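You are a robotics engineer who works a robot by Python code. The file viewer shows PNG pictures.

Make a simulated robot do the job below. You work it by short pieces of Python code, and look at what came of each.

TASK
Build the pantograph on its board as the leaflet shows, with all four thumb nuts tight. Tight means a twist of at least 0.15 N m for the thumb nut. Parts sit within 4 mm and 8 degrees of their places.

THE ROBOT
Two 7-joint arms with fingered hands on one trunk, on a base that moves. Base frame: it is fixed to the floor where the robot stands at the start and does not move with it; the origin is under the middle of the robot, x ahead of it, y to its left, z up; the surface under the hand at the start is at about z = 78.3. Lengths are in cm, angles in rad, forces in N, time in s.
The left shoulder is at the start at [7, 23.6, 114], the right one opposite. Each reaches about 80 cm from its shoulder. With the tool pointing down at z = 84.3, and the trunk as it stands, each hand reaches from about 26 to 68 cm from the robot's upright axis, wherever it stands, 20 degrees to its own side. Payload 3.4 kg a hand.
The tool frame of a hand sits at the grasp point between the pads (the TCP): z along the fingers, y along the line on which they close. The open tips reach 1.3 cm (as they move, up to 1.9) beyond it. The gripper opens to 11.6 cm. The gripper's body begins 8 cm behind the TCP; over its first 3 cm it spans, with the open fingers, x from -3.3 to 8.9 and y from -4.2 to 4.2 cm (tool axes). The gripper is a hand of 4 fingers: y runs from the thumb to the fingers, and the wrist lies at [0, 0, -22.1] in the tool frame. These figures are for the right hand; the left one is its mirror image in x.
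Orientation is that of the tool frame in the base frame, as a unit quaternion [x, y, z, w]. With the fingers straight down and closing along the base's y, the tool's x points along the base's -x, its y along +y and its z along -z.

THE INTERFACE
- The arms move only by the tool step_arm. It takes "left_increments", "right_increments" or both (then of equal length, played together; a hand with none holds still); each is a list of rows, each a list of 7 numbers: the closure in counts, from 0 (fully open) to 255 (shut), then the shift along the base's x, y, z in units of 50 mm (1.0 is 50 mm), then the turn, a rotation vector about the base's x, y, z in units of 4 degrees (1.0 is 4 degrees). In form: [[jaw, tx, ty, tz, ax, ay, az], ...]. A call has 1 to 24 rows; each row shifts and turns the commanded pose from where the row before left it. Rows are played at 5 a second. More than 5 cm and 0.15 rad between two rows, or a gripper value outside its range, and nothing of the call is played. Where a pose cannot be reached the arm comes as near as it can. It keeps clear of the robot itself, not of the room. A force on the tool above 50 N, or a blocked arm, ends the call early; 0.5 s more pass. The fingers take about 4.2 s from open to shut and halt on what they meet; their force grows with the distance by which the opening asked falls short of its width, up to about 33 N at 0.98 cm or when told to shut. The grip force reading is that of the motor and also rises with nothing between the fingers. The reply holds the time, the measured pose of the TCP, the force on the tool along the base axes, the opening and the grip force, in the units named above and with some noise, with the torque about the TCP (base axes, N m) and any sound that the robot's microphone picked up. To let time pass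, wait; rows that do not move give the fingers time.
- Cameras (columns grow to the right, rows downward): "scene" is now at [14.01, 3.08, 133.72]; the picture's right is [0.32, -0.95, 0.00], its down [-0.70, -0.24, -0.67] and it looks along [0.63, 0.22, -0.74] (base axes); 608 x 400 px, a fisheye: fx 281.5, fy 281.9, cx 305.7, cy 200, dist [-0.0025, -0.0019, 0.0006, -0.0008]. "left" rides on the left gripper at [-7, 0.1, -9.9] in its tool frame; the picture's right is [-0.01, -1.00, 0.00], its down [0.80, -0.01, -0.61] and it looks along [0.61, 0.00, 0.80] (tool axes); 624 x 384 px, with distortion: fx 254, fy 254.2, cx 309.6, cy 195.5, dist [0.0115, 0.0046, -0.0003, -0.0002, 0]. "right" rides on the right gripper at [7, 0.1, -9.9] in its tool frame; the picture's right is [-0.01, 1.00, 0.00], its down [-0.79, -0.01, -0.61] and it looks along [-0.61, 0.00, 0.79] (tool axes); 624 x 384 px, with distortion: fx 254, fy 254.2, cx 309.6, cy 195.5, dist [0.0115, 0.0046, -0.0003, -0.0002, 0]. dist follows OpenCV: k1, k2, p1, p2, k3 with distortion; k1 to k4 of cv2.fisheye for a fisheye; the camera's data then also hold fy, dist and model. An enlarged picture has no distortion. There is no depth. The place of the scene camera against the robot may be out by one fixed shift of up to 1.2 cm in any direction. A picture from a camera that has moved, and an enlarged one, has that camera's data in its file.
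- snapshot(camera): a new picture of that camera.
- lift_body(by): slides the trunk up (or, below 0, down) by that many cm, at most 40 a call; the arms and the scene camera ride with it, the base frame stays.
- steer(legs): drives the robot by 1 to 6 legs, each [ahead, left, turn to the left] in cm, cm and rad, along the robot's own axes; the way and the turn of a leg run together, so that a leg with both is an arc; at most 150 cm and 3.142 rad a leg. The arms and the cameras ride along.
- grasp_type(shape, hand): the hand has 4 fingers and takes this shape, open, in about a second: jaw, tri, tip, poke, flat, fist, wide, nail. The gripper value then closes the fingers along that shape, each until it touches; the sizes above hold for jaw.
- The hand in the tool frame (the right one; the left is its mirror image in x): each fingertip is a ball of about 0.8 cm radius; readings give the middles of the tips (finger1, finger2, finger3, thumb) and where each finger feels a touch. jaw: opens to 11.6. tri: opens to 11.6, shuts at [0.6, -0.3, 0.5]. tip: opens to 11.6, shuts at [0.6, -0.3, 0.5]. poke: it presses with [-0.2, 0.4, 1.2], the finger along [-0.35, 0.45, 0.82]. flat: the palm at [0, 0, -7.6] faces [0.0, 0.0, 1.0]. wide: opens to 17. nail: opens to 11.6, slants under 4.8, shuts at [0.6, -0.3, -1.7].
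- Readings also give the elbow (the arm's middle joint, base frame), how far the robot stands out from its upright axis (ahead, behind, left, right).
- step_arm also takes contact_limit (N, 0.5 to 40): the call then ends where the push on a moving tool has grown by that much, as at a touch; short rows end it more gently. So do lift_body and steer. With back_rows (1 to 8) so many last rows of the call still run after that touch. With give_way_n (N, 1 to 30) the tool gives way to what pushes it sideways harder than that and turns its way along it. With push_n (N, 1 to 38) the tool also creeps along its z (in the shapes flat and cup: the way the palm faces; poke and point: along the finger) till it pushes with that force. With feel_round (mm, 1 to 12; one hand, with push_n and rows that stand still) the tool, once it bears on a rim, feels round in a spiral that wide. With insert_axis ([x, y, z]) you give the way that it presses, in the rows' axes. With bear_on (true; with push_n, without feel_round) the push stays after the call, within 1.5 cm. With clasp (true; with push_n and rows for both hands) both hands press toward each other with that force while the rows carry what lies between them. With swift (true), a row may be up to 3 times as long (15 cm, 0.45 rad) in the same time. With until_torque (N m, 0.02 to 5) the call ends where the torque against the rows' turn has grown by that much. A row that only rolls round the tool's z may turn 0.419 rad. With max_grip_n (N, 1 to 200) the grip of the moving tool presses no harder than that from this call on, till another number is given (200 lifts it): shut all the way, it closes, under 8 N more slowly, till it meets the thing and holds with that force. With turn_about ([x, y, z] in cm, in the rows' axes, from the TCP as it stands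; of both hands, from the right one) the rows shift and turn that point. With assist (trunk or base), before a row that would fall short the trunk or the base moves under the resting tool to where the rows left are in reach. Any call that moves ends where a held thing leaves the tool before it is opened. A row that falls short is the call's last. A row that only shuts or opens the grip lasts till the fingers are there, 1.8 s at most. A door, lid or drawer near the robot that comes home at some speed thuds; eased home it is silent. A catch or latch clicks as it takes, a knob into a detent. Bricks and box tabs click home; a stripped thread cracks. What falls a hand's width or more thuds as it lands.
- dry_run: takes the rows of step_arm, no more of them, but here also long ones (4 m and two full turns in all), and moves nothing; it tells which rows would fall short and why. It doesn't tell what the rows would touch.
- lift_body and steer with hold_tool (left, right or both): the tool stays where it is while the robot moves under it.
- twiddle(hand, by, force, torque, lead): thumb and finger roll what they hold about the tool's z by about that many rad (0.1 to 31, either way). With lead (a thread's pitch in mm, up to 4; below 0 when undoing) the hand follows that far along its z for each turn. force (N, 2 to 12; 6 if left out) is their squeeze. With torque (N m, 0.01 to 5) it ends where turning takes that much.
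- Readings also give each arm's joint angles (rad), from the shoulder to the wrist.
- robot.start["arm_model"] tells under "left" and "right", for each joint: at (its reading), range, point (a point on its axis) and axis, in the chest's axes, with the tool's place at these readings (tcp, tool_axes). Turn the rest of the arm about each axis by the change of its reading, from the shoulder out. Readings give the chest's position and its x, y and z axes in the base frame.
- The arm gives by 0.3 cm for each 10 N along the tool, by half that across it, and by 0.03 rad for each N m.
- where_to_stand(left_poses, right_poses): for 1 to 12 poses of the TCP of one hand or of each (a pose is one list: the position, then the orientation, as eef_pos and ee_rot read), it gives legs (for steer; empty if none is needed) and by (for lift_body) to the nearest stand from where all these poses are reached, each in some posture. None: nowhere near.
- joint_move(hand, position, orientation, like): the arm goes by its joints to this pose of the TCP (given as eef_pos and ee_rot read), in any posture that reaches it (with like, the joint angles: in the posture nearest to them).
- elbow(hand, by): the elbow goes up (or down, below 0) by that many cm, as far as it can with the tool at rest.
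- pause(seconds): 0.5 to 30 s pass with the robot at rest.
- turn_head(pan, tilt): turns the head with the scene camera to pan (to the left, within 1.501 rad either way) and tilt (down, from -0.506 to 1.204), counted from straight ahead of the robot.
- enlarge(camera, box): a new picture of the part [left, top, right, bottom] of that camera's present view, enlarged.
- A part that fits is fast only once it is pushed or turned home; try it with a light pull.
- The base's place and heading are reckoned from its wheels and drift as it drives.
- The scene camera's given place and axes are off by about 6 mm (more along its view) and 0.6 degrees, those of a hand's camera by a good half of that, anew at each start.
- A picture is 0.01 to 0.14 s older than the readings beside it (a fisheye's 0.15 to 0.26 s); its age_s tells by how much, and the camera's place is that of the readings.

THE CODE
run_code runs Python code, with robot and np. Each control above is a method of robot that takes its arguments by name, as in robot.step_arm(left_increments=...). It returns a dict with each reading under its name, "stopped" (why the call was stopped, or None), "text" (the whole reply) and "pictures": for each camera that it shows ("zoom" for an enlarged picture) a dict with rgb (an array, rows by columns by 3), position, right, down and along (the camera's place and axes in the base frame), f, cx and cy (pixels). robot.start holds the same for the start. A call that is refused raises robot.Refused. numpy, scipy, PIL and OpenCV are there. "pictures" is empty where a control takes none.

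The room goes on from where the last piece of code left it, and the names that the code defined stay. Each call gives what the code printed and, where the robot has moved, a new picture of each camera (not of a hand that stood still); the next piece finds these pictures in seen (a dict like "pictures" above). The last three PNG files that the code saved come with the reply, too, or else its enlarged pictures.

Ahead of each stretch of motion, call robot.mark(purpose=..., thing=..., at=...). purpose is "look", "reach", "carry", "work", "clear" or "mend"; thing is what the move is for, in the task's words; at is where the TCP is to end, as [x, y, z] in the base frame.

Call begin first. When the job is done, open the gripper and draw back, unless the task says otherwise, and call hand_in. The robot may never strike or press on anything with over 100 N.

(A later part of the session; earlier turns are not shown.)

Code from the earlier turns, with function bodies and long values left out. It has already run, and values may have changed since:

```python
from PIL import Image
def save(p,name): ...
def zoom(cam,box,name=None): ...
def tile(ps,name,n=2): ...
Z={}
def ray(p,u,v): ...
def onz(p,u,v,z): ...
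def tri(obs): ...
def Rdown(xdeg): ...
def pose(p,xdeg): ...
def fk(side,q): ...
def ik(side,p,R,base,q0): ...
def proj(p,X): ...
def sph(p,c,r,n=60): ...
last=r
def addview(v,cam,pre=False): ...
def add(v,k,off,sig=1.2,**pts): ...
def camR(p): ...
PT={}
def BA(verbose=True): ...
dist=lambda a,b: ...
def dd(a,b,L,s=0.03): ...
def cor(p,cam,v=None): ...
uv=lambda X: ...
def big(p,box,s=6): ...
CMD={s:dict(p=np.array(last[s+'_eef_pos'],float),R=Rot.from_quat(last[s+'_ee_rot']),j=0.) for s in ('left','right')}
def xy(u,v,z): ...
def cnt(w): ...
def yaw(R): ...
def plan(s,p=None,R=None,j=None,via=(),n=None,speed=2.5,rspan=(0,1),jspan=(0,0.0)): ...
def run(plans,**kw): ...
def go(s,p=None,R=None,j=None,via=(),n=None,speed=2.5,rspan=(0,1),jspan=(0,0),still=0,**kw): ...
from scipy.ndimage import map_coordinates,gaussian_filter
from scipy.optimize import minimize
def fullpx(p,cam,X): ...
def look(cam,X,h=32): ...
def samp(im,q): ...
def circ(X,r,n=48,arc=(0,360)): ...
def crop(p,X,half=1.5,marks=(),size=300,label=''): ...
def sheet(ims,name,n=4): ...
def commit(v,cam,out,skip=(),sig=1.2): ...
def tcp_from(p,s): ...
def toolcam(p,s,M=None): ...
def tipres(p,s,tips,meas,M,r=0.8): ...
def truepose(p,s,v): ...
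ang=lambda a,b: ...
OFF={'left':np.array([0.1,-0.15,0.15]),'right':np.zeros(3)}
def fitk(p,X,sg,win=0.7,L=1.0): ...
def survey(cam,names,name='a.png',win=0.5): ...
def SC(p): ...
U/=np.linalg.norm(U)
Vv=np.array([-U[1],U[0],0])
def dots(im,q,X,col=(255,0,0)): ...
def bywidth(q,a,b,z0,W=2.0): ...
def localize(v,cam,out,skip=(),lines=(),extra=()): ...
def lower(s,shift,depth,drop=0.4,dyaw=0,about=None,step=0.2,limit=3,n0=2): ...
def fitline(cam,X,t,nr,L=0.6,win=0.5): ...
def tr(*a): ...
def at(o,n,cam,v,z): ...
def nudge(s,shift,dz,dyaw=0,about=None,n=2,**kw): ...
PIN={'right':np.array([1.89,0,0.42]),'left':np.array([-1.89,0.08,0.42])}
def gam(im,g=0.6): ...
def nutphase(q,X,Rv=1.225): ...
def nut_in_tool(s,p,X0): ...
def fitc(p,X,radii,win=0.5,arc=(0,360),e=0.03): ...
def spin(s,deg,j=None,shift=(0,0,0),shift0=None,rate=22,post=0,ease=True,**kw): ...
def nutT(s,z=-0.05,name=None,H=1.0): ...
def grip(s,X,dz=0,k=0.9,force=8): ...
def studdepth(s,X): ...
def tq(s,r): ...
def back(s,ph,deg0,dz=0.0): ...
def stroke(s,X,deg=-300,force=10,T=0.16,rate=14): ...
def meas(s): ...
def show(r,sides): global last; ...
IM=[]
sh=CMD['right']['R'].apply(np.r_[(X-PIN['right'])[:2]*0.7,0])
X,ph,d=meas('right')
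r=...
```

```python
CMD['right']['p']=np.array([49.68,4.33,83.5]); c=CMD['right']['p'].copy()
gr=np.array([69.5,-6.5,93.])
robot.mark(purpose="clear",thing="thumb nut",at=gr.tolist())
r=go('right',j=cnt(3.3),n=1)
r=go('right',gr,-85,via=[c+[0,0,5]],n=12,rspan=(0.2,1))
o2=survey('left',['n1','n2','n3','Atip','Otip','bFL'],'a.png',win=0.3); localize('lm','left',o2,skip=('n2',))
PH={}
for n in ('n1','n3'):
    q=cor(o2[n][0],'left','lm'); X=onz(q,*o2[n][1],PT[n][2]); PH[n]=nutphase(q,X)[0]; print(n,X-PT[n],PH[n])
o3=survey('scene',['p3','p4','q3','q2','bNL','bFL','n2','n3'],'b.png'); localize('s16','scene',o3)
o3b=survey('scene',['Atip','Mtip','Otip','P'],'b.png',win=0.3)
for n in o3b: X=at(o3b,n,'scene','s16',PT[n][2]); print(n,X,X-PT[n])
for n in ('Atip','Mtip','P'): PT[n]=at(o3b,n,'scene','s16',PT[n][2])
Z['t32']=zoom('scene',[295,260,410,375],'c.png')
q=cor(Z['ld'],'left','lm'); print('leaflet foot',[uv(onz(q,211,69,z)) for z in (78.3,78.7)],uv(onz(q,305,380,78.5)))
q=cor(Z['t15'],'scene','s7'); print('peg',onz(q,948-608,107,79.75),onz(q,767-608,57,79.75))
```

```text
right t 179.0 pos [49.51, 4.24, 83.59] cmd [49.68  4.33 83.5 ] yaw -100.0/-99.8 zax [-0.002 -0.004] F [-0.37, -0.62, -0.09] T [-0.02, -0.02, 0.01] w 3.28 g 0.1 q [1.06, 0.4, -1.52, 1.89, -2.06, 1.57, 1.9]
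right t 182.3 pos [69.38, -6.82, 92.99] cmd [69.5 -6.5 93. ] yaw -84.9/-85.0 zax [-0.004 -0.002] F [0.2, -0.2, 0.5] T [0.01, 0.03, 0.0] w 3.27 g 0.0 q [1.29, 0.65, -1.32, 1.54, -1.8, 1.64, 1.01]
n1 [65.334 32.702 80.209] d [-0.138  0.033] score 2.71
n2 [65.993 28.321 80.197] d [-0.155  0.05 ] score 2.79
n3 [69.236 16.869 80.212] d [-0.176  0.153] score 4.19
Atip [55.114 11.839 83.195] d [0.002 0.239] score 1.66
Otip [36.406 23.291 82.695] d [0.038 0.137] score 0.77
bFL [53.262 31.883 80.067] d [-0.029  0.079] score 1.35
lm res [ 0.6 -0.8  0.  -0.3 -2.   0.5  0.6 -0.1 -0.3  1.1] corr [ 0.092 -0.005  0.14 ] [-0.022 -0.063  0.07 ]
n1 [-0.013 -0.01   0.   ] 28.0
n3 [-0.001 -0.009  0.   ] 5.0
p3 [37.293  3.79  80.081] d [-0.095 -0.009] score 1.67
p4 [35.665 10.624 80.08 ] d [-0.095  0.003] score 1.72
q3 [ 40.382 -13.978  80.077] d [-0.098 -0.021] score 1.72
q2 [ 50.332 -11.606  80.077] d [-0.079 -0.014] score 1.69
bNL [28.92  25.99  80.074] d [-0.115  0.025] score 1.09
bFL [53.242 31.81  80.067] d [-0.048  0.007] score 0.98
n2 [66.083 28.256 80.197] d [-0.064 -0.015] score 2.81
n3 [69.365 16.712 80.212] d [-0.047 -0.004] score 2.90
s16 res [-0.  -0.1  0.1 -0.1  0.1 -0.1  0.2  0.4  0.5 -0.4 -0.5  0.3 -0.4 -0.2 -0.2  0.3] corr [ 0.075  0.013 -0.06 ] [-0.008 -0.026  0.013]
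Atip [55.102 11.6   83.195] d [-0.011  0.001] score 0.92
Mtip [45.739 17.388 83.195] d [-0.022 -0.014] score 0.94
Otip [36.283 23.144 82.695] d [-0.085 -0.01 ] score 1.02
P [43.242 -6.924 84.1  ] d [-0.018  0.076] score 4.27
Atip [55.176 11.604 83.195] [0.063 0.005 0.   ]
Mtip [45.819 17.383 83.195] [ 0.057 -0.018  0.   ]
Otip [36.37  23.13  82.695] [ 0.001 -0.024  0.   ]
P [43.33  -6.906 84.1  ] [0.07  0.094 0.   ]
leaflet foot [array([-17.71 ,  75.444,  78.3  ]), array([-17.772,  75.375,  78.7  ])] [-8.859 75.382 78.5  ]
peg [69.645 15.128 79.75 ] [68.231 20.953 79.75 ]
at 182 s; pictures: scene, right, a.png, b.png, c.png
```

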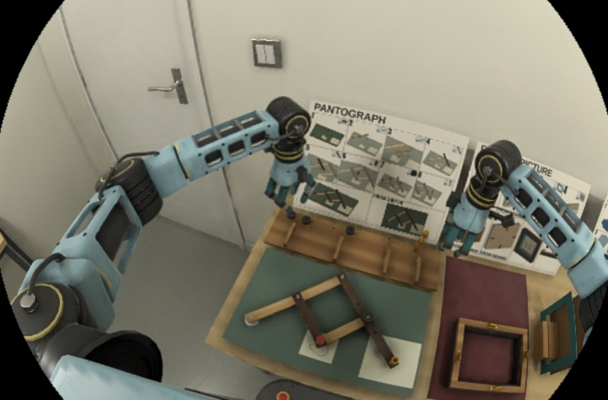

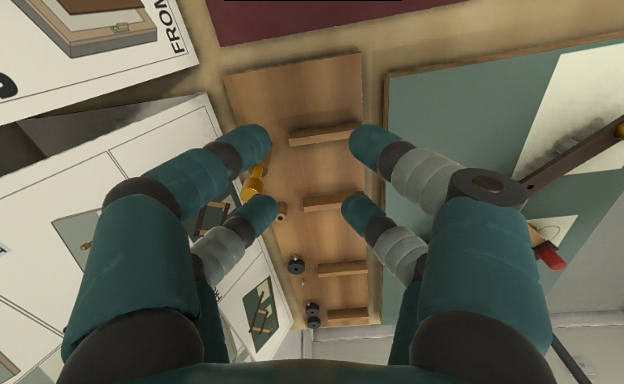

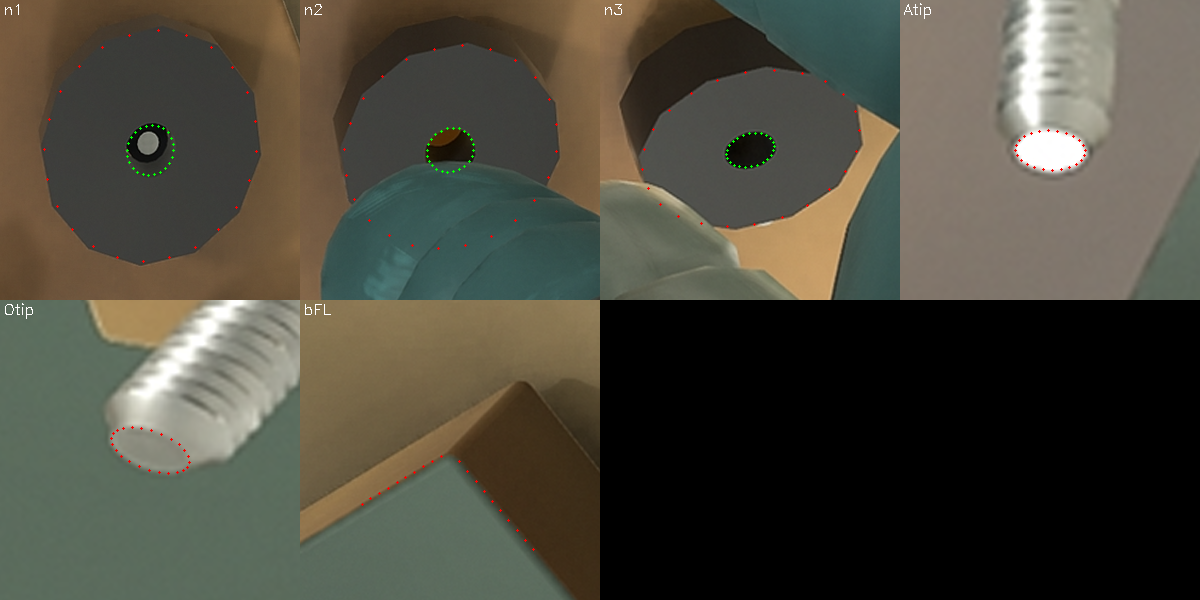

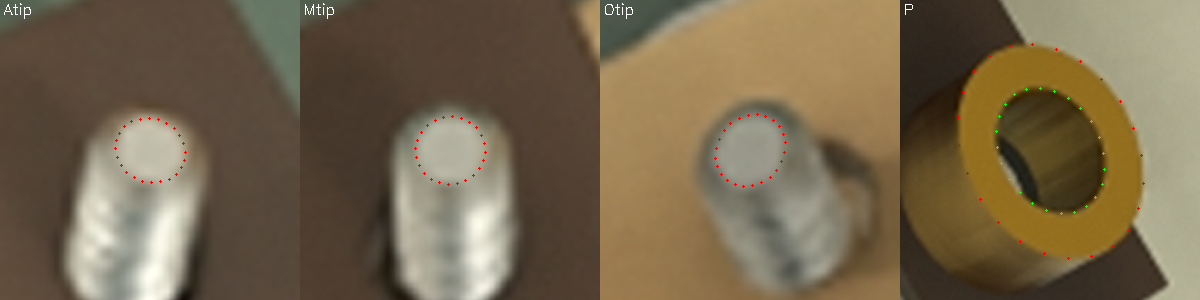

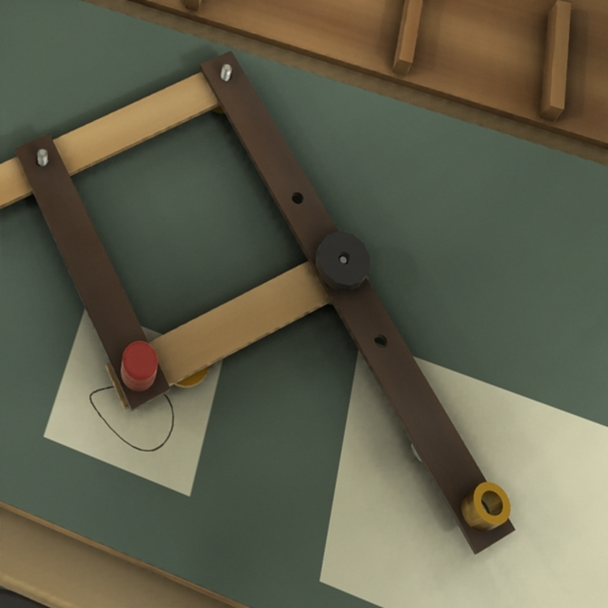

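```python
a=cor(Z['s12'],'scene','s0');b=cor(Z['r6'],'right','r0')
for pa,pb in (((44,501),(531,30)),((508,527),(153,103)),((410,308),(279,250))): print(uv(tri([(a,*pa),(b,*pb)])[0]+[0.25,0,0]))
print(uv(PT['n3']),uv(PT['n2']),uv(PT['n1']))
PIN['left']=np.array([-1.9,0.08,0.42]); OFF['left']=np.array([0.25,-0.25,0.18])
Rt=Rdown(-64); gp=np.r_[PT['n3'][:2],82.8]-Rt.apply(PIN['left'])-OFF['left']
rows,_=plan('left',gp-[0,0,3.2],Rt,via=[gp+[0,0,4]],n=12); print(robot.dry_run(left_increments=rows)['text'])
base=[15.0,-2.75,0.2457,120.0]
print(ik('left',gp-[0,0,3.2],Rt.as_matrix(),base,np.array(last['left_joint angles'])))
for a in range(0,360,60):
    R_=Rdown(a-270); print(a-270,ik('left',np.r_[PT['Otip'][:2],82.9]-R_.apply(PIN['left']),R_.as_matrix(),base,np.array([0.7,1.0,-1.2,2.3,-2.1,1.6,np.radians(a-270)+2.6])))
```

```text
[-18.179  75.25   78.5  ]
[23.768 75.031 78.98 ]
[13.011 84.838 94.27 ]
[-0.136 71.396 80.212] [-12.133  70.905  80.197] [-16.568  71.27   80.209]
every row is in reach
left fingertips at the last pose, as now bent (base frame): [[67.5, 15.9, 79.6], [69.1, 12.5, 79.6], [72.9, 14.4, 79.6], [71.2, 17.8, 79.6]]
(array([ 1.169, -0.123, -1.321,  0.433, -2.006,  1.333,  0.767]), np.float64(0.0014635100093468643))
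-270 (array([ 0.616,  1.244, -1.222,  2.438, -2.185,  1.428, -2.202]), np.float64(9.470065272343484e-05))
-210 (array([ 0.597,  1.253, -1.251,  2.491, -2.23 ,  1.432, -1.103]), np.float64(0.00010740352094993715))
-150 (array([ 0.602,  1.174, -1.269,  2.493, -2.261,  1.488, -0.001]), np.float64(8.873728863817848e-05))
-90 (array([ 0.63 ,  1.094, -1.261,  2.441, -2.243,  1.529,  1.048]), np.float64(6.11453523128057e-05))
-30 (array([ 0.646,  1.092, -1.232,  2.39 , -2.204,  1.52 ,  2.043]), np.float64(4.828091566676698e-05))
30 (array([ 0.492,  1.135, -1.06 ,  2.388, -2.205,  1.524,  3.002]), np.float64(0.00021719489787583969))
at 182 s; pictures: scene
```

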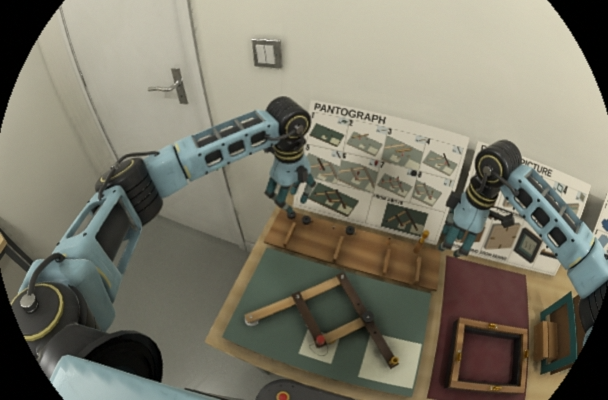

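```python
Rt=Rdown(-68); gp=np.r_[PT['n3'][:2],82.8]-Rt.apply(PIN['left'])-OFF['left']
robot.mark(purpose="reach",thing="thumb nut",at=(gp-[0,0,3.0]).round(1).tolist())
r=go('left',gp,Rt,j=cnt(3.25),via=[gp+[-1,0,3.5]],n=11,rspan=(0,0.8))
Z['ln1']=zoom('left',[215,60,405,200],'b.png')
X,ph,_=nutT('left',z=3.2,H=0.9,name='a.png')
```

```text
left t 185.7 pos [69.9, 15.0, 83.11] cmd [69.95 15.23 83.04] yaw -68.1/-68.0 zax [-0.001 -0.002] F [0.1, -0.5, 0.5] T [0.03, -0.02, -0.03] w 3.43 g 0.0 q [1.19, -0.02, -1.28, 0.68, -2.04, 1.45, 0.8]
nut in tool [-1.919  0.049  2.844] phase -12.9 H 0.94 score 0.54
at 186 s; pictures: scene, left, b.png, a.png
```

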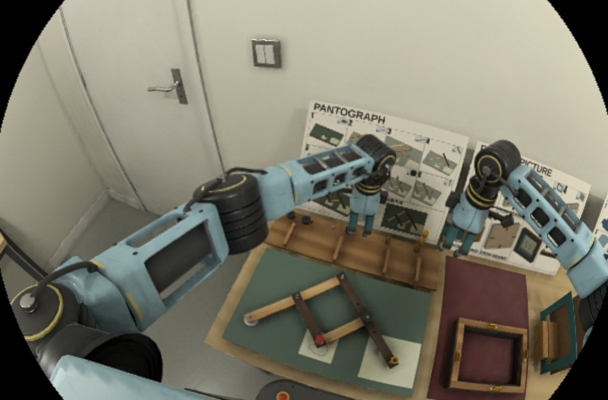

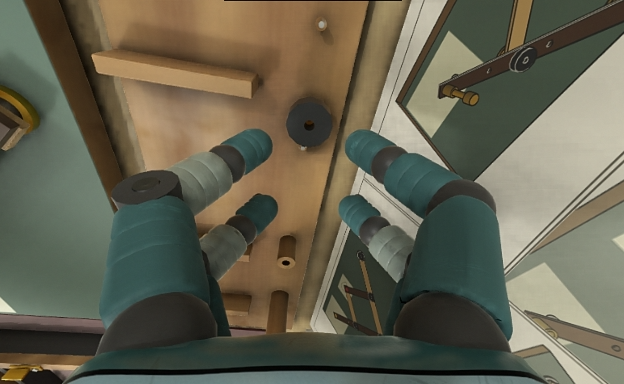

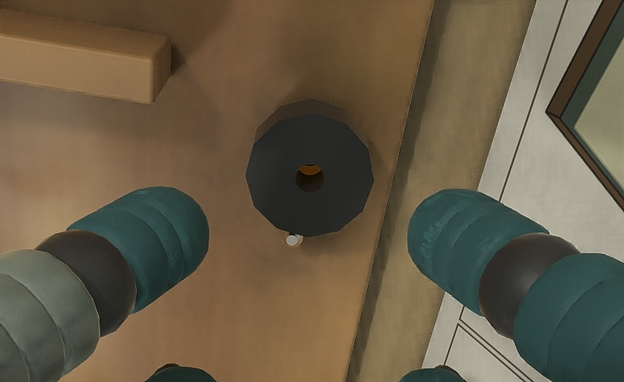

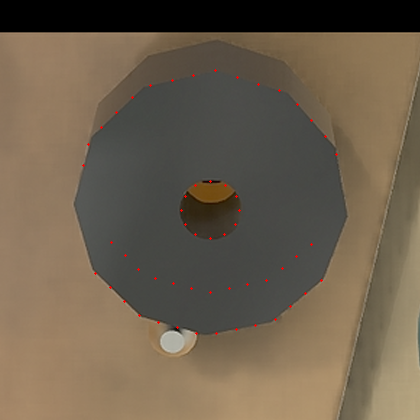

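```python
def nutT(s,z=0.0,name=None,H=0.9):
    ps=[zoom(s,[245,95-8*z,375,190-8*z]) for _ in range(3)]; p=dict(ps[0]); p['rgb']=np.mean([np.asarray(a['rgb'],float) for a in ps],0); q=toolcam(p,s)
    L=np.log(p['rgb']+12); o=0 if s=='right' else np.pi; t1=np.radians(np.arange(110,251,3.))+o; t2=np.radians(np.arange(-60,61,3.))+o; th=np.radians(np.arange(0,360,10.))
    def curves(x,e):
        c=np.array(x[:3]); out=[]
        for t,dz in ((t1,0),(t2,0),(t2,x[4])):
            rr=1.2/np.cos((t-np.radians(x[3])+np.pi/12)%(np.pi/6)-np.pi/12)+e; out.append(c+np.c_[rr*np.cos(t),rr*np.sin(t),0*t+dz])
        out.append(c+(0.279+e)*np.c_[np.cos(th),np.sin(th),0*th]); return np.vstack(out)
    def sc(x,im,e): return -np.sqrt(np.linalg.norm(samp(im,proj(q,curves(x,e)))-samp(im,proj(q,curves(x,-e))),axis=1)).mean()+0.3*(x[4]-H)**2+0.01*(x[2]-z)**2
    im1=gaussian_filter(L,(1.5,1.5,0)); im2=gaussian_filter(L,(0.7,0.7,0)); g=np.arange(-0.45,0.46,0.05)
    c=sorted((sc([PIN[s][0]+a,PIN[s][1]+b,z,ph,H],im1,0.04),a,b,ph) for a in g for b in g for ph in (0,10,20))[:6]; best=None
    for _,a,b,ph in c:
        x=np.array([PIN[s][0]+a,PIN[s][1]+b,z,ph,H]); d=(x[:3]-q['position']); d/=d[2]
        for im,e,k in ((im1,0.03,1),(im2,0.015,0.4)):
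            S=x+k*np.array([[0]*5,[.04,0,0,0,0],[0,.04,0,0,0],[*(d*0.15),0,0],[0,0,0,5,0],[0,0,0,0,.05]])
            m=minimize(sc,x,args=(im,e),method='Nelder-Mead',options=dict(initial_simplex=S,xatol=2e-3,fatol=1e-5,maxfev=400)); x=m.x
        if best is None or m.fun<best.fun: best=m
    x=best.x; ph=(x[3]+15)%30-15; q2=dict(q); q2['rgb']=gam(p['rgb'],0.7); img=crop(q2,x[:3],1.9,[curves(x,0)[::3]],size=420)
    if name: Image.fromarray(img).save(name)
    print('nut in tool',x[:3],'phase %.1f H %.2f score %.2f'%(ph,x[4],-best.fun)); return x[:3],ph,img
def studdepth(s,X):
    c=proj(toolcam(dict(f=254.1,cx=309.6,cy=195.5),s),X)[0]; arc=(100,260) if s=='right' else (-80,80)
    ps=[zoom(s,[c[0]-52,c[1]-32,c[0]+52,c[1]+32]) for _ in range(3)]; p=dict(ps[0]); p['rgb']=np.mean([np.asarray(a['rgb'],float) for a in ps],0); q=toolcam(p,s)
    im=gaussian_filter(np.log(p['rgb']+12),(0.8,0.8,0))
    def ed(c,r,arc,e=0.012): return samp(im,proj(q,circ(c,r-e,30,arc)))-samp(im,proj(q,circ(c,r+e,30,arc)))
    g=np.arange(-0.04,0.041,0.005); _,a,b=max((np.sqrt(np.linalg.norm(ed(X+[a,b,0],0.281,(0,360)),axis=1)).mean(),a,b) for a in g for b in g); X=X+[a,b,0]
    ds=np.arange(-0.3,0.8,0.005); sc=[np.sqrt(np.linalg.norm(ed(X+[0,0,d],0.152,arc),axis=1)).mean()*(1 if ed(X+[0,0,d],0.152,arc).mean()>0 else 0.7) for d in ds]; d=ds[int(np.argmax(sc))]
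    q['rgb']=gam(p['rgb'],0.6); print('stud tip below the top by %.3f'%d); return d,crop(q,X,0.5,[circ(X,0.281,20),circ(X+[0,0,d],0.152,16)],size=420)
r=go('left',CMD['left']['p']+[0,0,-2.83],n=5,contact_limit=3)
X,ph,i1=nutT('left')
assert not r['stopped'] and abs(X[2])<0.25
r=grip('left',X,dz=-(X[2]-0.0),k=0.8); X,ph,i2=nutT('left'); sheet([i1,i2],'a.png')
print([l for l in last['text'].split('\n') if l.startswith(('left_touch','left_fingertips'))])
```

```text
left t 187.7 pos [70.07, 15.04, 80.33] cmd [69.95 15.23 80.21] yaw -68.1/-68.0 zax [-0.001 -0.002] F [-1.0, 0.3, 0.7] T [0.0, -0.01, -0.01] w 3.43 g 0.0 q [1.17, -0.08, -1.3, 0.53, -2.04, 1.37, 0.74]
nut in tool [-1.942  0.167  0.115] phase -12.8 H 0.89 score 0.68
left t 188.6 pos [70.07, 14.87, 80.22] cmd [69.87 15.24 80.09] yaw -68.1/-68.0 zax [-0.002  0.001] F [-0.37, -0.15, 1.21] T [0.03, 0.01, 0.02] w 2.05 g 7.8 q [1.16, -0.08, -1.3, 0.55, -2.04, 1.37, 0.75]
nut in tool [-1.935  0.041 -0.012] phase -7.5 H 0.89 score 0.64
['left_fingertips: [[-1.95, 1.78, 0.44], [1.91, 0.82, 0.08], [1.86, -0.77, 0.1], [-1.87, -1.75, 0.4]]', 'left_touch: [[-2.07, 1.22, 0.44], -, -, [-1.75, -1.22, 0.35]]']
at 189 s; pictures: scene, left, a.png
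```

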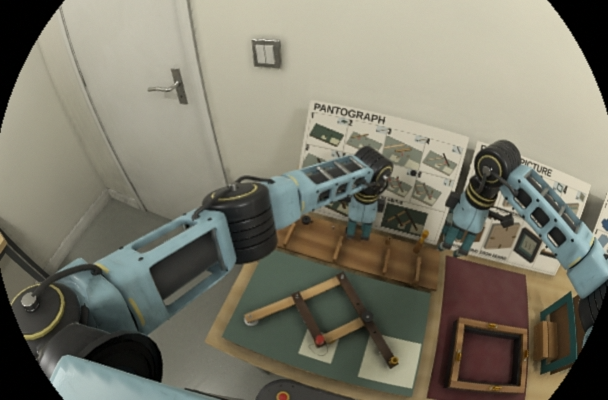

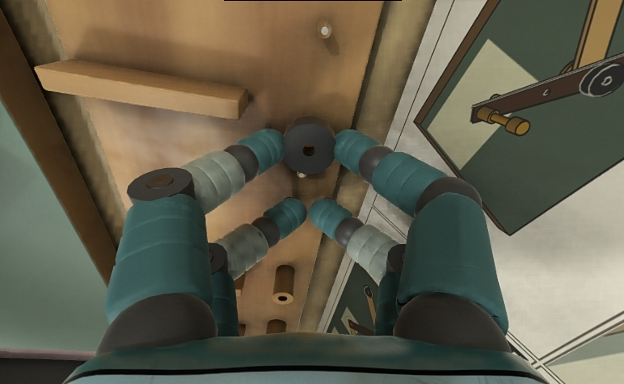

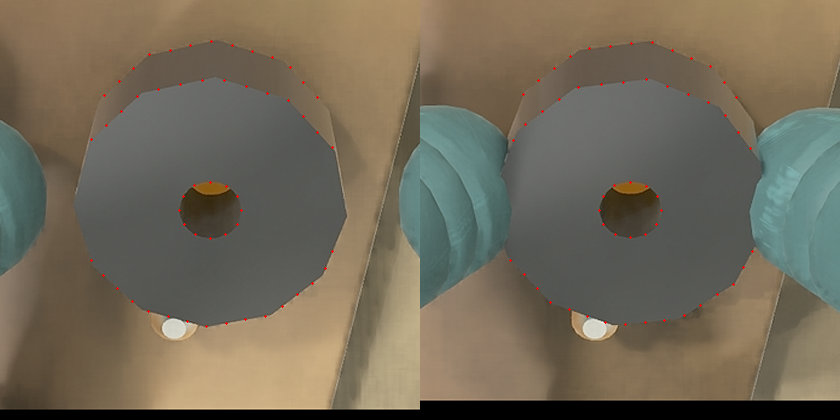

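```python
OFF['left']=np.array([0.2,-0.2,0.18])
def carry_nut(s,X,tip,yw,n=13,h=2.1):
    Rt=Rdown(yw); tp=tip+[0,0,h]-Rt.apply(X)-OFF[s]; c=CMD[s]['p']; keep=dict(CMD[s])
    rows,cc=plan(s,c+[0,0,1.6],n=2); CMD[s]=cc
    rows2,cc=plan(s,tp,Rt,via=[np.r_[c[:2],86.6],np.r_[tp[:2],86.8]],n=n,rspan=(0.1,0.95)); CMD[s]=keep
    t=robot.dry_run(**{s+'_increments':rows+rows2})['text']; print(t); assert 'every row is in reach' in t
    robot.mark(purpose="carry",thing="thumb nut",at=(tp-[0,0,1.6]).round(1).tolist())
    return run({s:(rows+rows2,cc)})
for yw in (10,-310):
    R_=Rdown(yw); print(ik('left',np.r_[PT['Atip'][:2],84]-R_.apply(PIN['left']),R_.as_matrix(),base,np.array([1.03,0.3,-1.43,1.75,-2.08,1.63,np.radians(yw)+2.6])))
r=carry_nut('left',X,PT['Atip'],5)
X,ph,i2=nutT('left',name='b.png')
o2=survey('left',['bFL','n1','n2','bFR','Mtip','q2'],'a.png',win=0.35)
```

```text
(array([ 1.046,  0.376, -1.355,  1.593, -2.052,  1.587,  2.66 ]), np.float64(2.702316423293506e-05))
(array([ 1.038,  0.422, -1.352,  1.64 , -2.049,  1.586, -2.925]), np.float64(2.0371908341793098e-05))
every row is in reach
left fingertips at the last pose, as now bent (base frame): [[55.2, 9.9, 84.8], [58.9, 11.2, 85.1], [58.8, 12.8, 85.1], [54.9, 13.5, 84.8]]
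left t 192.3 pos [56.94, 11.92, 85.24] cmd [56.9  12.01 85.1 ] yaw 4.7/5.0 zax [-0.008  0.004] F [-0.6, -0.1, -0.2] T [-0.02, 0.02, 0.03] w 1.94 g 7.8 q [0.91, 0.33, -1.16, 1.62, -2.19, 1.74, 2.51]
nut in tool [-1.932  0.073  0.022] phase -6.1 H 0.89 score 0.67
n1 [65.526 32.699 80.209] d [0.054 0.03 ] score 3.43
n2 [66.171 28.32  80.197] d [0.023 0.05 ] score 1.06
bFR [63.045 -8.999 80.076] d [ 0.043 -0.003] score 1.71
at 192 s; pictures: scene, left, b.png, a.png
```

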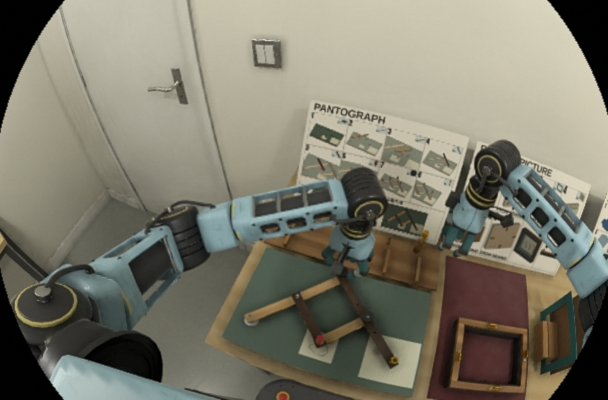

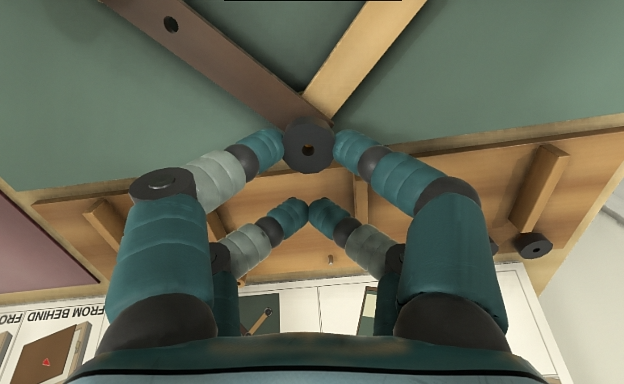

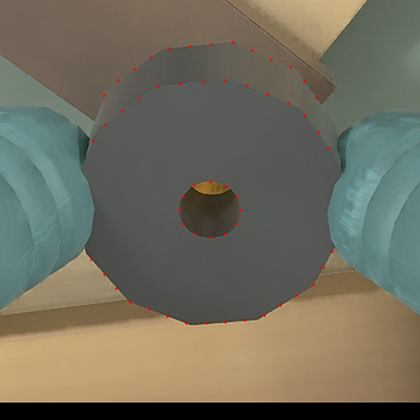

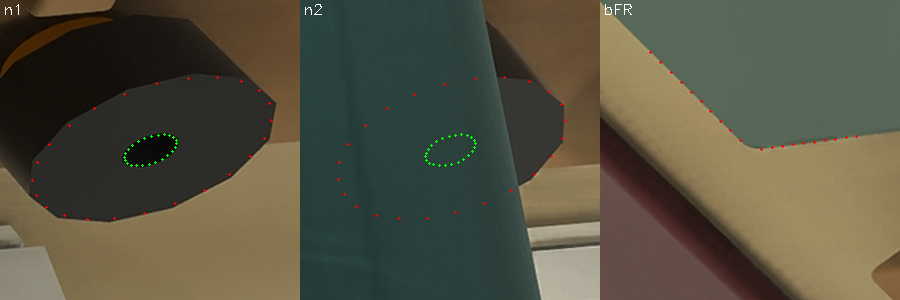

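```python
o3=survey('scene',['p3','p4','q3','q2','bNL','bFL'],'b.png'); localize('s17','scene',o3)
o3b=survey('scene',['D1'],'b.png',win=0.3); PT['D1']=at(o3b,'D1','scene','s17',82.03)
o2=survey('left',['n1','bFR','D1'],'a.png',win=0.35)
ln=[fitline('left',PT['bFL']+6*U,U,Vv,win=0.25)]
localize('lo','left',o2,lines=ln); P,R=truepose(o2['n1'][0],'left','lo'); print(P,R.as_matrix()[:,2],P-CMD['left']['p'])
N=P+R.apply(X); Nb=P+R.apply(X+[0,0,1.3]); print('nut',N-PT['Atip'],Nb-PT['Atip'])
p=look('right',PT['Atip']+[0,0,0.5]); p2=look('scene',PT['Atip']); sheet([crop(cor(p,'right'),PT['Atip']+[0,0,.5],3,size=500),crop(cor(p2,'scene','s17'),PT['Atip'],3,[circ(PT['Atip'],0.15,12),circ(N,1.22,30),circ(N-[0,0,.9],1.22,30)],size=500)],'c.png')
```

```text
p3 [37.274  3.798 80.081] d [-0.114 -0.001] score 1.66
p4 [35.646 10.631 80.08 ] d [-0.115  0.01 ] score 1.71
q3 [ 40.362 -13.971  80.077] d [-0.118 -0.014] score 1.71
q2 [ 50.316 -11.603  80.077] d [-0.094 -0.011] score 1.69
bNL [28.901 25.994 80.074] d [-0.134  0.029] score 1.08
bFL [53.226 31.814 80.067] d [-0.064  0.01 ] score 0.88
s17 res [-0.  -0.1  0.1 -0.   0.1 -0.2 -0.   0.3  0.4 -0.4 -0.7  0.4] corr [ 0.081  0.008 -0.064] [-0.009 -0.04   0.004]
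D1 [51.205  5.41  82.02 ] d [0.001 0.015] score 1.43
n1 [65.527 32.699 80.209] d [0.054 0.03 ] score 3.46
bFR [63.045 -8.999 80.076] d [ 0.043 -0.003] score 1.72
D1 [51.304  5.426 82.03 ] d [0.003 0.017] score 2.01
line 0.07 1.62
lo res [ 0.4  0.5 -0.7 -1.   0.3  2.2  1.1] corr [-0.033 -0.023 -0.027] [-0.016 -0.028  0.049]
[56.995 11.976 85.293] [-0.009  0.002 -1.   ] [ 0.095 -0.037  0.19 ]
nut [-0.1    0.135  2.093] [-0.112  0.139  0.793]
at 192 s; pictures: b.png, a.png, c.png
```

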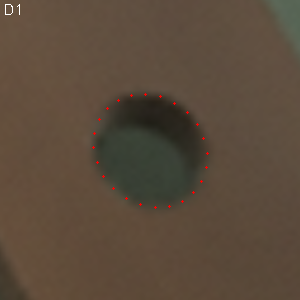

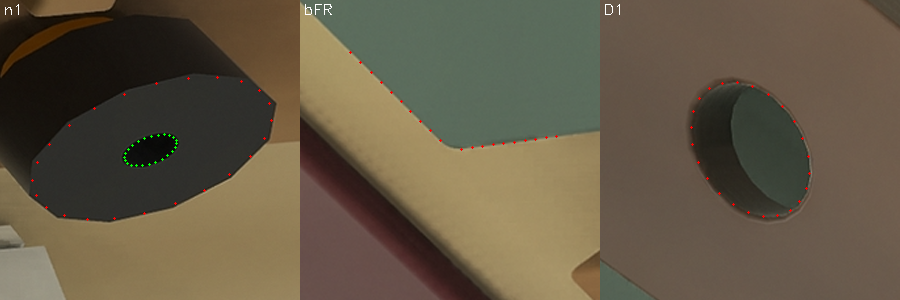

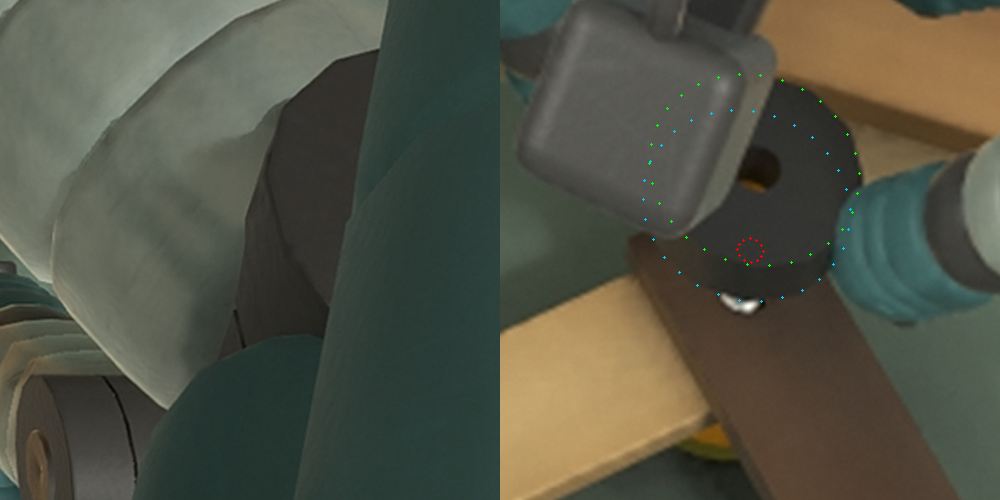

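```python
OFF['left']=P-CMD['left']['p']
r=lower('left',[0.11,-0.135],1.8,drop=0.35,n0=2,limit=2,step=0.15)
IM=[]; X,ph,d=meas('left'); sheet(IM,'a.png')
```

```text
STOPPED stopped in row 12 (left hand): the force on the tool changed by as much as was asked; the commanded pose now lies on the row's line, as far along as the tool got
left t 195.2 pos [57.09, 11.74, 83.71] cmd [57.09 11.74 83.71] yaw 5.0/5.0 zax [-0.006 -0.004] F [-0.4, 0.6, 0.2] T [-0.01, 0.0, 0.0] w 1.81 g 8.0 q [0.89, 0.33, -1.18, 1.59, -2.21, 1.7, 2.5]
nut in tool [-1.933  0.032  0.032] phase -6.6 H 0.90 score 0.60
stud tip below the top by 0.530
at 195 s; pictures: scene, left, a.png
```

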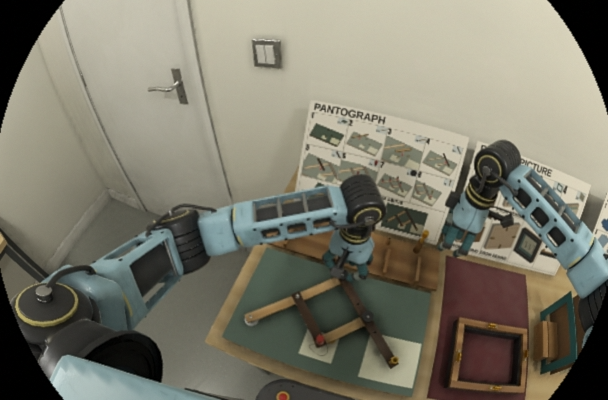

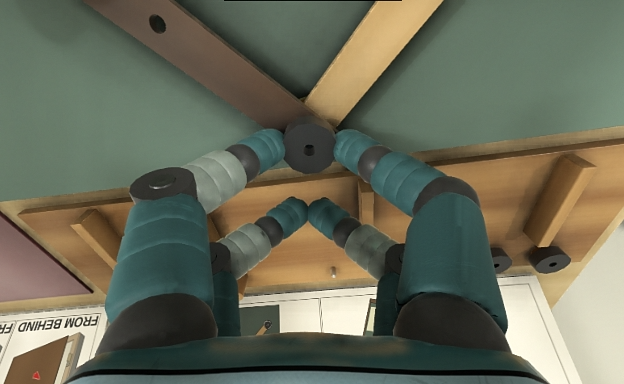

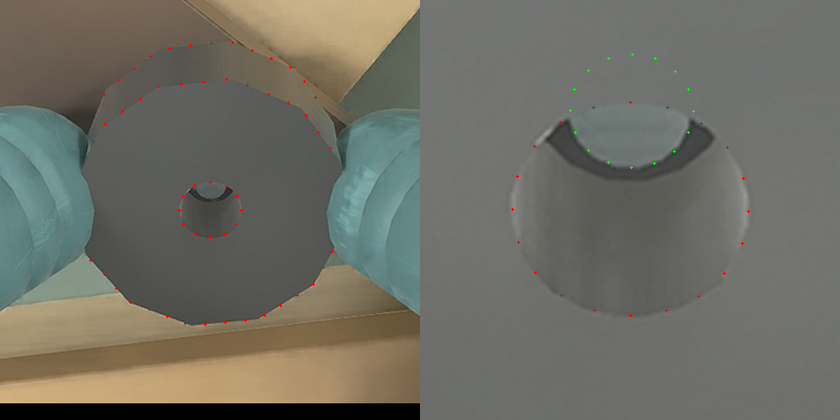

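```python
PIN['left']=np.array([-1.91,0.05,0.42])
robot.mark(purpose="work",thing="thumb nut",at=(PT['Atip']+[0,0,0.3]).round(1).tolist())
def first(s,deg=-300):
    for k in range(2):
        r=spin(s,deg/2,rate=8.4,ease=False,push_n=1.5,until_torque=0.15)
        if r['stopped']: break
    return r
IM=[]
r=first('left'); X,ph,d=meas('left')
assert not r['stopped'] and d<0.51
r=back('left',0,320,0.05); X,ph,d=meas('left')
assert np.linalg.norm((X-PIN['left'])[:2])<0.35
r=stroke('left',X,-320,rate=15); X,ph,d=meas('left')
sheet(IM,'a.png',6)
```

```text
left t 199.4 pos [53.49, 10.57, 83.78] cmd [53.58 10.53 83.52] yaw -144.8/-145.0 zax [0.006 0.006] F [0.1, 1.4, 1.5] T [0.06, -0.01, 0.05] w 1.81 g 8.4 q [1.15, 0.42, -1.54, 1.75, -1.99, 1.5, 0.13]
left t 203.6 pos [55.86, 13.34, 83.55] cmd [55.87 13.41 83.52] yaw 64.8/65.0 zax [-0.001 -0.006] F [-2.0, 0.4, 1.8] T [-0.01, 0.01, 0.04] w 1.81 g 7.9 q [1.35, 0.45, -1.74, 1.67, -1.8, 1.33, -2.57]
nut in tool [-1.917  0.07   0.039] phase -6.8 H 0.92 score 0.57
stud tip below the top by 0.480
left t 205.5 pos [56.02, 13.34, 83.58] cmd [55.87 13.41 83.52] yaw 64.8/65.0 zax [-0.001 -0.006] F [-0.15, -0.01, 0.21] T [-0.05, 0.01, 0.01] w 3.32 g 0.1 q [1.35, 0.45, -1.74, 1.66, -1.8, 1.33, -2.56]
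left t 209.5 pos [56.88, 12.32, 83.77] cmd [56.82 12.51 83.57] yaw 25.2/25.0 zax [-0.005 -0.003] F [1.3, 0.0, -0.1] T [0.02, 0.01, -0.01] w 3.32 g 0.1 q [0.86, 0.33, -1.14, 1.6, -2.23, 1.71, 2.83]
nut in tool [-2.099  0.012 -0.057] phase 13.4 H 0.88 score 0.57
stud tip below the top by 0.460
left t 210.8 pos [56.7, 12.33, 83.65] cmd [56.65 12.47 83.57] yaw 25.0/25.0 zax [-0.009 -0.006] F [-0.07, 0.47, 0.34] T [0.02, -0.04, 0.01] w 1.69 g 9.7 q [0.86, 0.34, -1.14, 1.61, -2.23, 1.71, 2.83]
left t 215.9 pos [55.73, 13.16, 83.56] cmd [55.71 13.37 83.5 ] yaw 64.9/65.0 zax [-0.004 -0.005] F [-2.4, 1.0, -0.3] T [0.03, -0.02, 0.0] w 1.64 g 10.0 q [1.35, 0.44, -1.75, 1.67, -1.79, 1.32, -2.56]
torque about nut 0.050
nut in tool [-1.962  0.114 -0.121] phase 14.4 H 0.82 score 0.56
stud tip below the top by 0.370
at 216 s; pictures: scene, left
```

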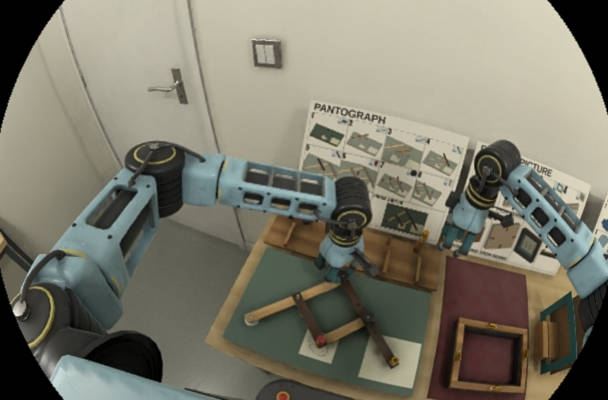

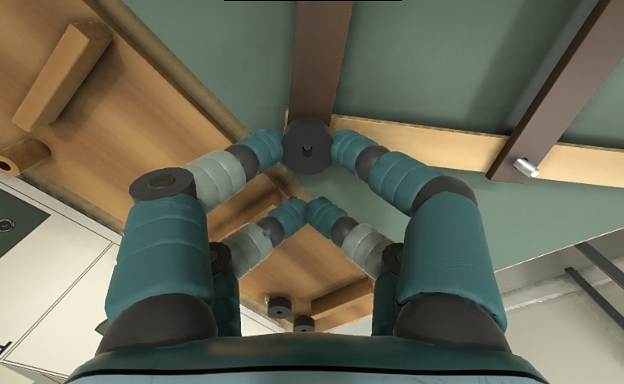

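```python
IM=[]
r=back('left',ph,330,0.1); X,ph,d=meas('left')
assert np.linalg.norm((X-PIN['left'])[:2])<0.35
r=stroke('left',X,-320,rate=15); X,ph,d=meas('left')
sheet(IM,'a.png',4)
```

```text
left t 217.0 pos [55.72, 13.11, 83.68] cmd [55.71 13.37 83.5 ] yaw 65.1/65.0 zax [-0.004 -0.005] F [-0.64, 0.24, -0.41] T [0.01, 0.01, 0.03] w 3.32 g 0.1 q [1.36, 0.44, -1.74, 1.67, -1.79, 1.32, -2.56]
left t 221.0 pos [56.84, 12.15, 83.79] cmd [56.71 12.34 83.6 ] yaw 20.9/20.6 zax [-0.007 -0.005] F [1.3, -0.2, 0.4] T [0.0, 0.01, 0.03] w 3.32 g 0.1 q [0.88, 0.34, -1.17, 1.61, -2.21, 1.7, 2.78]
nut in tool [-1.936  0.04   0.162] phase 0.4 H 0.88 score 0.59
stud tip below the top by 0.395
left t 222.4 pos [56.8, 12.18, 83.81] cmd [56.69 12.34 83.6 ] yaw 20.8/20.6 zax [-0.007 -0.005] F [-0.31, 0.2, 0.0] T [-0.01, 0.01, 0.07] w 1.92 g 9.8 q [0.88, 0.34, -1.17, 1.61, -2.21, 1.7, 2.78]
left t 227.5 pos [55.83, 13.11, 83.66] cmd [55.81 13.31 83.53] yaw 60.6/60.6 zax [-0.005 -0.003] F [0.2, 0.1, -0.6] T [0.03, 0.01, 0.03] w 1.85 g 10.5 q [1.36, 0.44, -1.75, 1.66, -1.78, 1.32, -2.63]
torque about nut 0.028
nut in tool [-1.966  0.08   0.042] phase 0.6 H 0.83 score 0.58
stud tip below the top by 0.315
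at 227 s; pictures: scene, left, a.png
```

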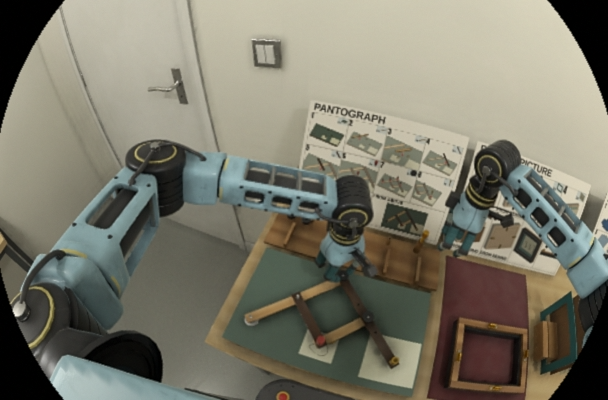

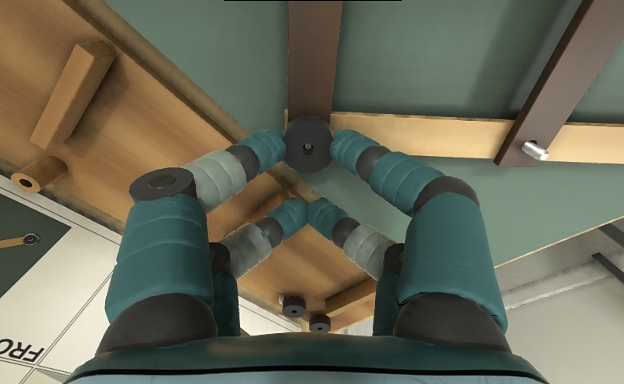

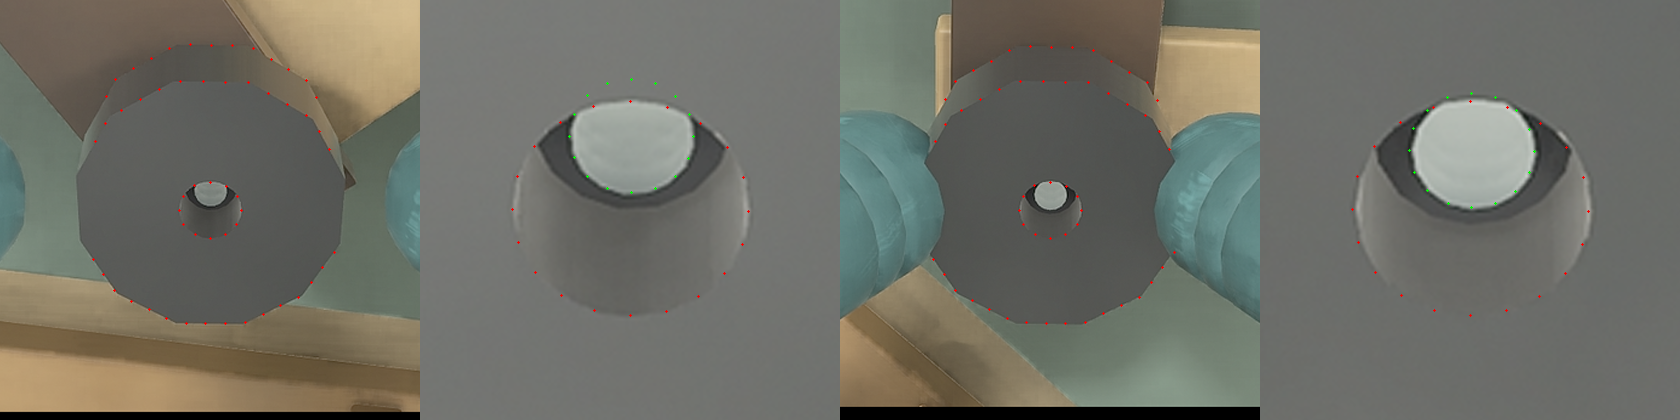

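```python
def tighten(s,X,fast=110,room=270):
    grip(s,X,force=20); used=0
    r=spin(s,-fast,rate=8,ease=False,shift=(0,0,-0.08*fast/360),until_torque=0.16); used+=fast
    while not r['stopped'] and used<room:
        a=min(84,room-used); r=spin(s,-a,rate=3.5,ease=False,shift=(0,0,-0.08*a/360),until_torque=float(np.clip(0.2-max(tq(s,r)-0.02,0),0.08,0.2))); used+=a
        if tq(s,r)>0.2: break
    print('torque about nut %.3f'%tq(s,r)); return r
IM=[]
r=back('left',ph,270,-0.08); X,ph,d=meas('left')
assert np.linalg.norm((X-PIN['left'])[:2])<0.35
r=tighten('left',X); X,ph,d=meas('left')
sheet(IM,'a.png',4)
```

```text
left t 228.8 pos [55.81, 13.07, 83.69] cmd [55.81 13.31 83.53] yaw 60.8/60.6 zax [-0.005 -0.003] F [0.16, 0.29, -0.15] T [-0.02, -0.02, -0.01] w 3.32 g 0.0 q [1.36, 0.44, -1.75, 1.66, -1.78, 1.32, -2.63]
left t 232.1 pos [56.7, 10.58, 83.85] cmd [56.6  10.71 83.45] yaw -29.9/-30.0 zax [-0.011 -0.001] F [-1.0, 0.0, 0.7] T [0.02, -0.01, -0.01] w 3.39 g 0.0 q [0.99, 0.33, -1.3, 1.59, -2.11, 1.63, 1.97]
nut in tool [-1.98   0.025  0.179] phase 0.2 H 0.87 score 0.70
stud tip below the top by 0.330
left t 233.5 pos [56.7, 10.6, 83.83] cmd [56.55 10.76 83.45] yaw -30.0/-30.0 zax [-0.011 -0.001] F [0.5, 0.33, 0.17] T [-0.01, 0.03, 0.01] w 1.95 g 19.5 q [0.99, 0.33, -1.3, 1.59, -2.11, 1.63, 1.97]
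left t 236.9 pos [53.48, 10.35, 83.58] cmd [53.44 10.41 83.42] yaw -140.1/-140.0 zax [-0.003  0.008] F [0.5, 0.2, -0.9] T [0.03, 0.06, 0.06] w 1.94 g 20.0 q [1.16, 0.41, -1.55, 1.74, -1.97, 1.5, 0.22]
left t 242.8 pos [53.58, 12.93, 83.68] cmd [53.47 12.96 83.4 ] yaw 136.3/136.0 zax [ 0.002 -0.001] F [0.9, 0.8, 0.6] T [0.0, -0.03, 0.11] w 1.8 g 19.6 q [1.28, 0.49, -1.68, 1.77, -1.88, 1.38, -1.25]
turned -37.71343949641171
STOPPED stopped in row 12 (left hand): the torque grew by the amount asked; the commanded pose is now the measured one
left t 246.3 pos [54.72, 13.53, 83.72] cmd [54.55 13.55 83.4 ] yaw 98.6/98.3 zax [-0.001 -0.002] F [1.5, -0.1, -0.3] T [-0.01, -0.01, 0.2] w 1.8 g 20.1 q [1.33, 0.48, -1.72, 1.73, -1.83, 1.35, -1.95]
torque about nut 0.172
nut in tool [-2.009  0.067  0.105] phase -5.1 H 0.90 score 0.61
stud tip below the top by 0.285
at 246 s; pictures: scene, left, a.png
```

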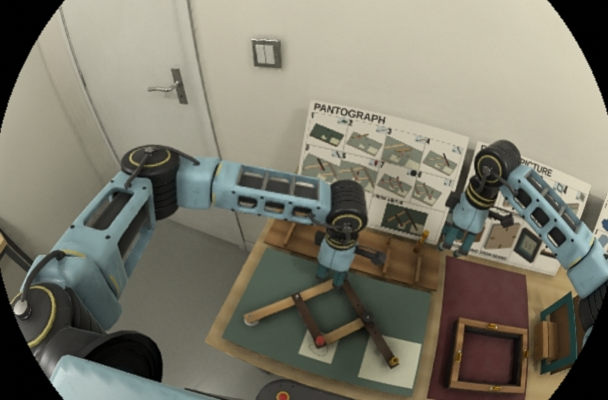

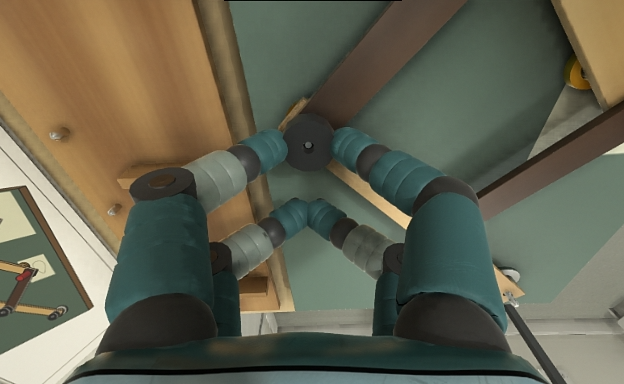

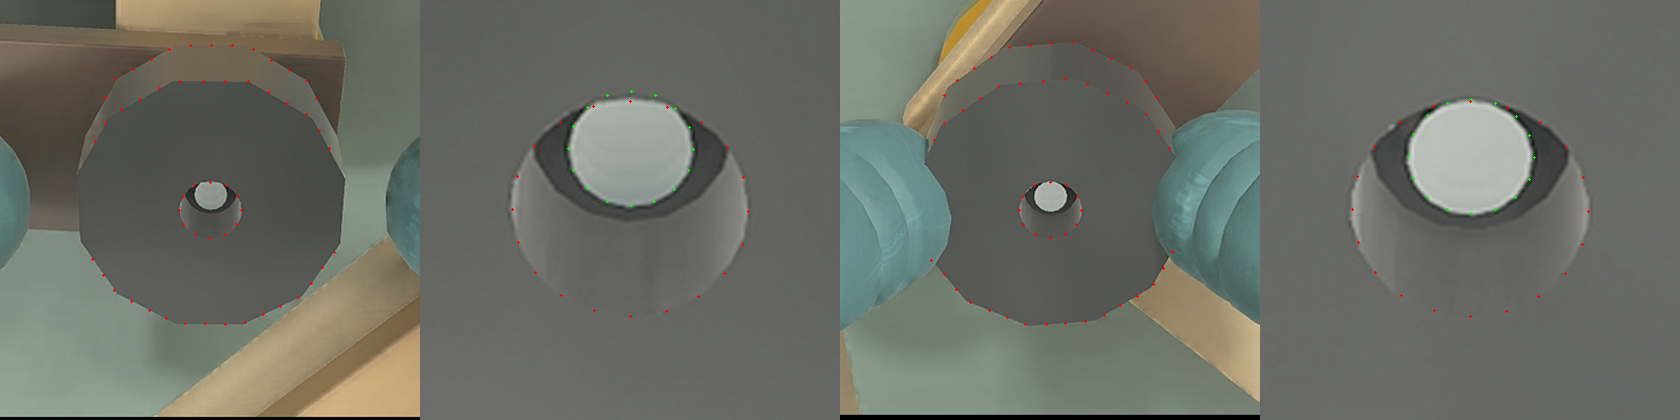

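```python
r=spin('left',-16,rate=3.3,ease=False,until_torque=0.09,post=3); print('torque about nut %.3f'%tq('left',r))
IM=[]; X,ph,d=meas('left'); sheet(IM,'a.png',4)
print([l for l in last['text'].split('\n') if l.startswith(('left_touch','left_fingertips'))])
```

```text
turned -10.705207827149266
STOPPED stopped in row 5 (left hand): the torque grew by the amount asked; the commanded pose is now the measured one
left t 248.0 pos [55.04, 13.6, 83.75] cmd [54.91 13.58 83.4 ] yaw 87.9/87.6 zax [-0.004 -0.001] F [0.1, -0.3, 0.3] T [0.04, 0.04, 0.24] w 1.81 g 19.8 q [1.34, 0.47, -1.73, 1.71, -1.82, 1.34, -2.14]
torque about nut 0.238
nut in tool [-1.985  0.061  0.094] phase -5.3 H 0.89 score 0.60
stud tip below the top by 0.285
['left_fingertips: [[-1.9, 1.75, 0.4], [1.94, 0.59, -0.07], [1.91, -0.51, -0.01], [-1.89, -1.67, 0.46]]', 'left_touch: [[-1.99, 1.13, 0.36], -, -, [-1.83, -1.24, 0.35]]']
at 248 s; pictures: scene, left, a.png
```

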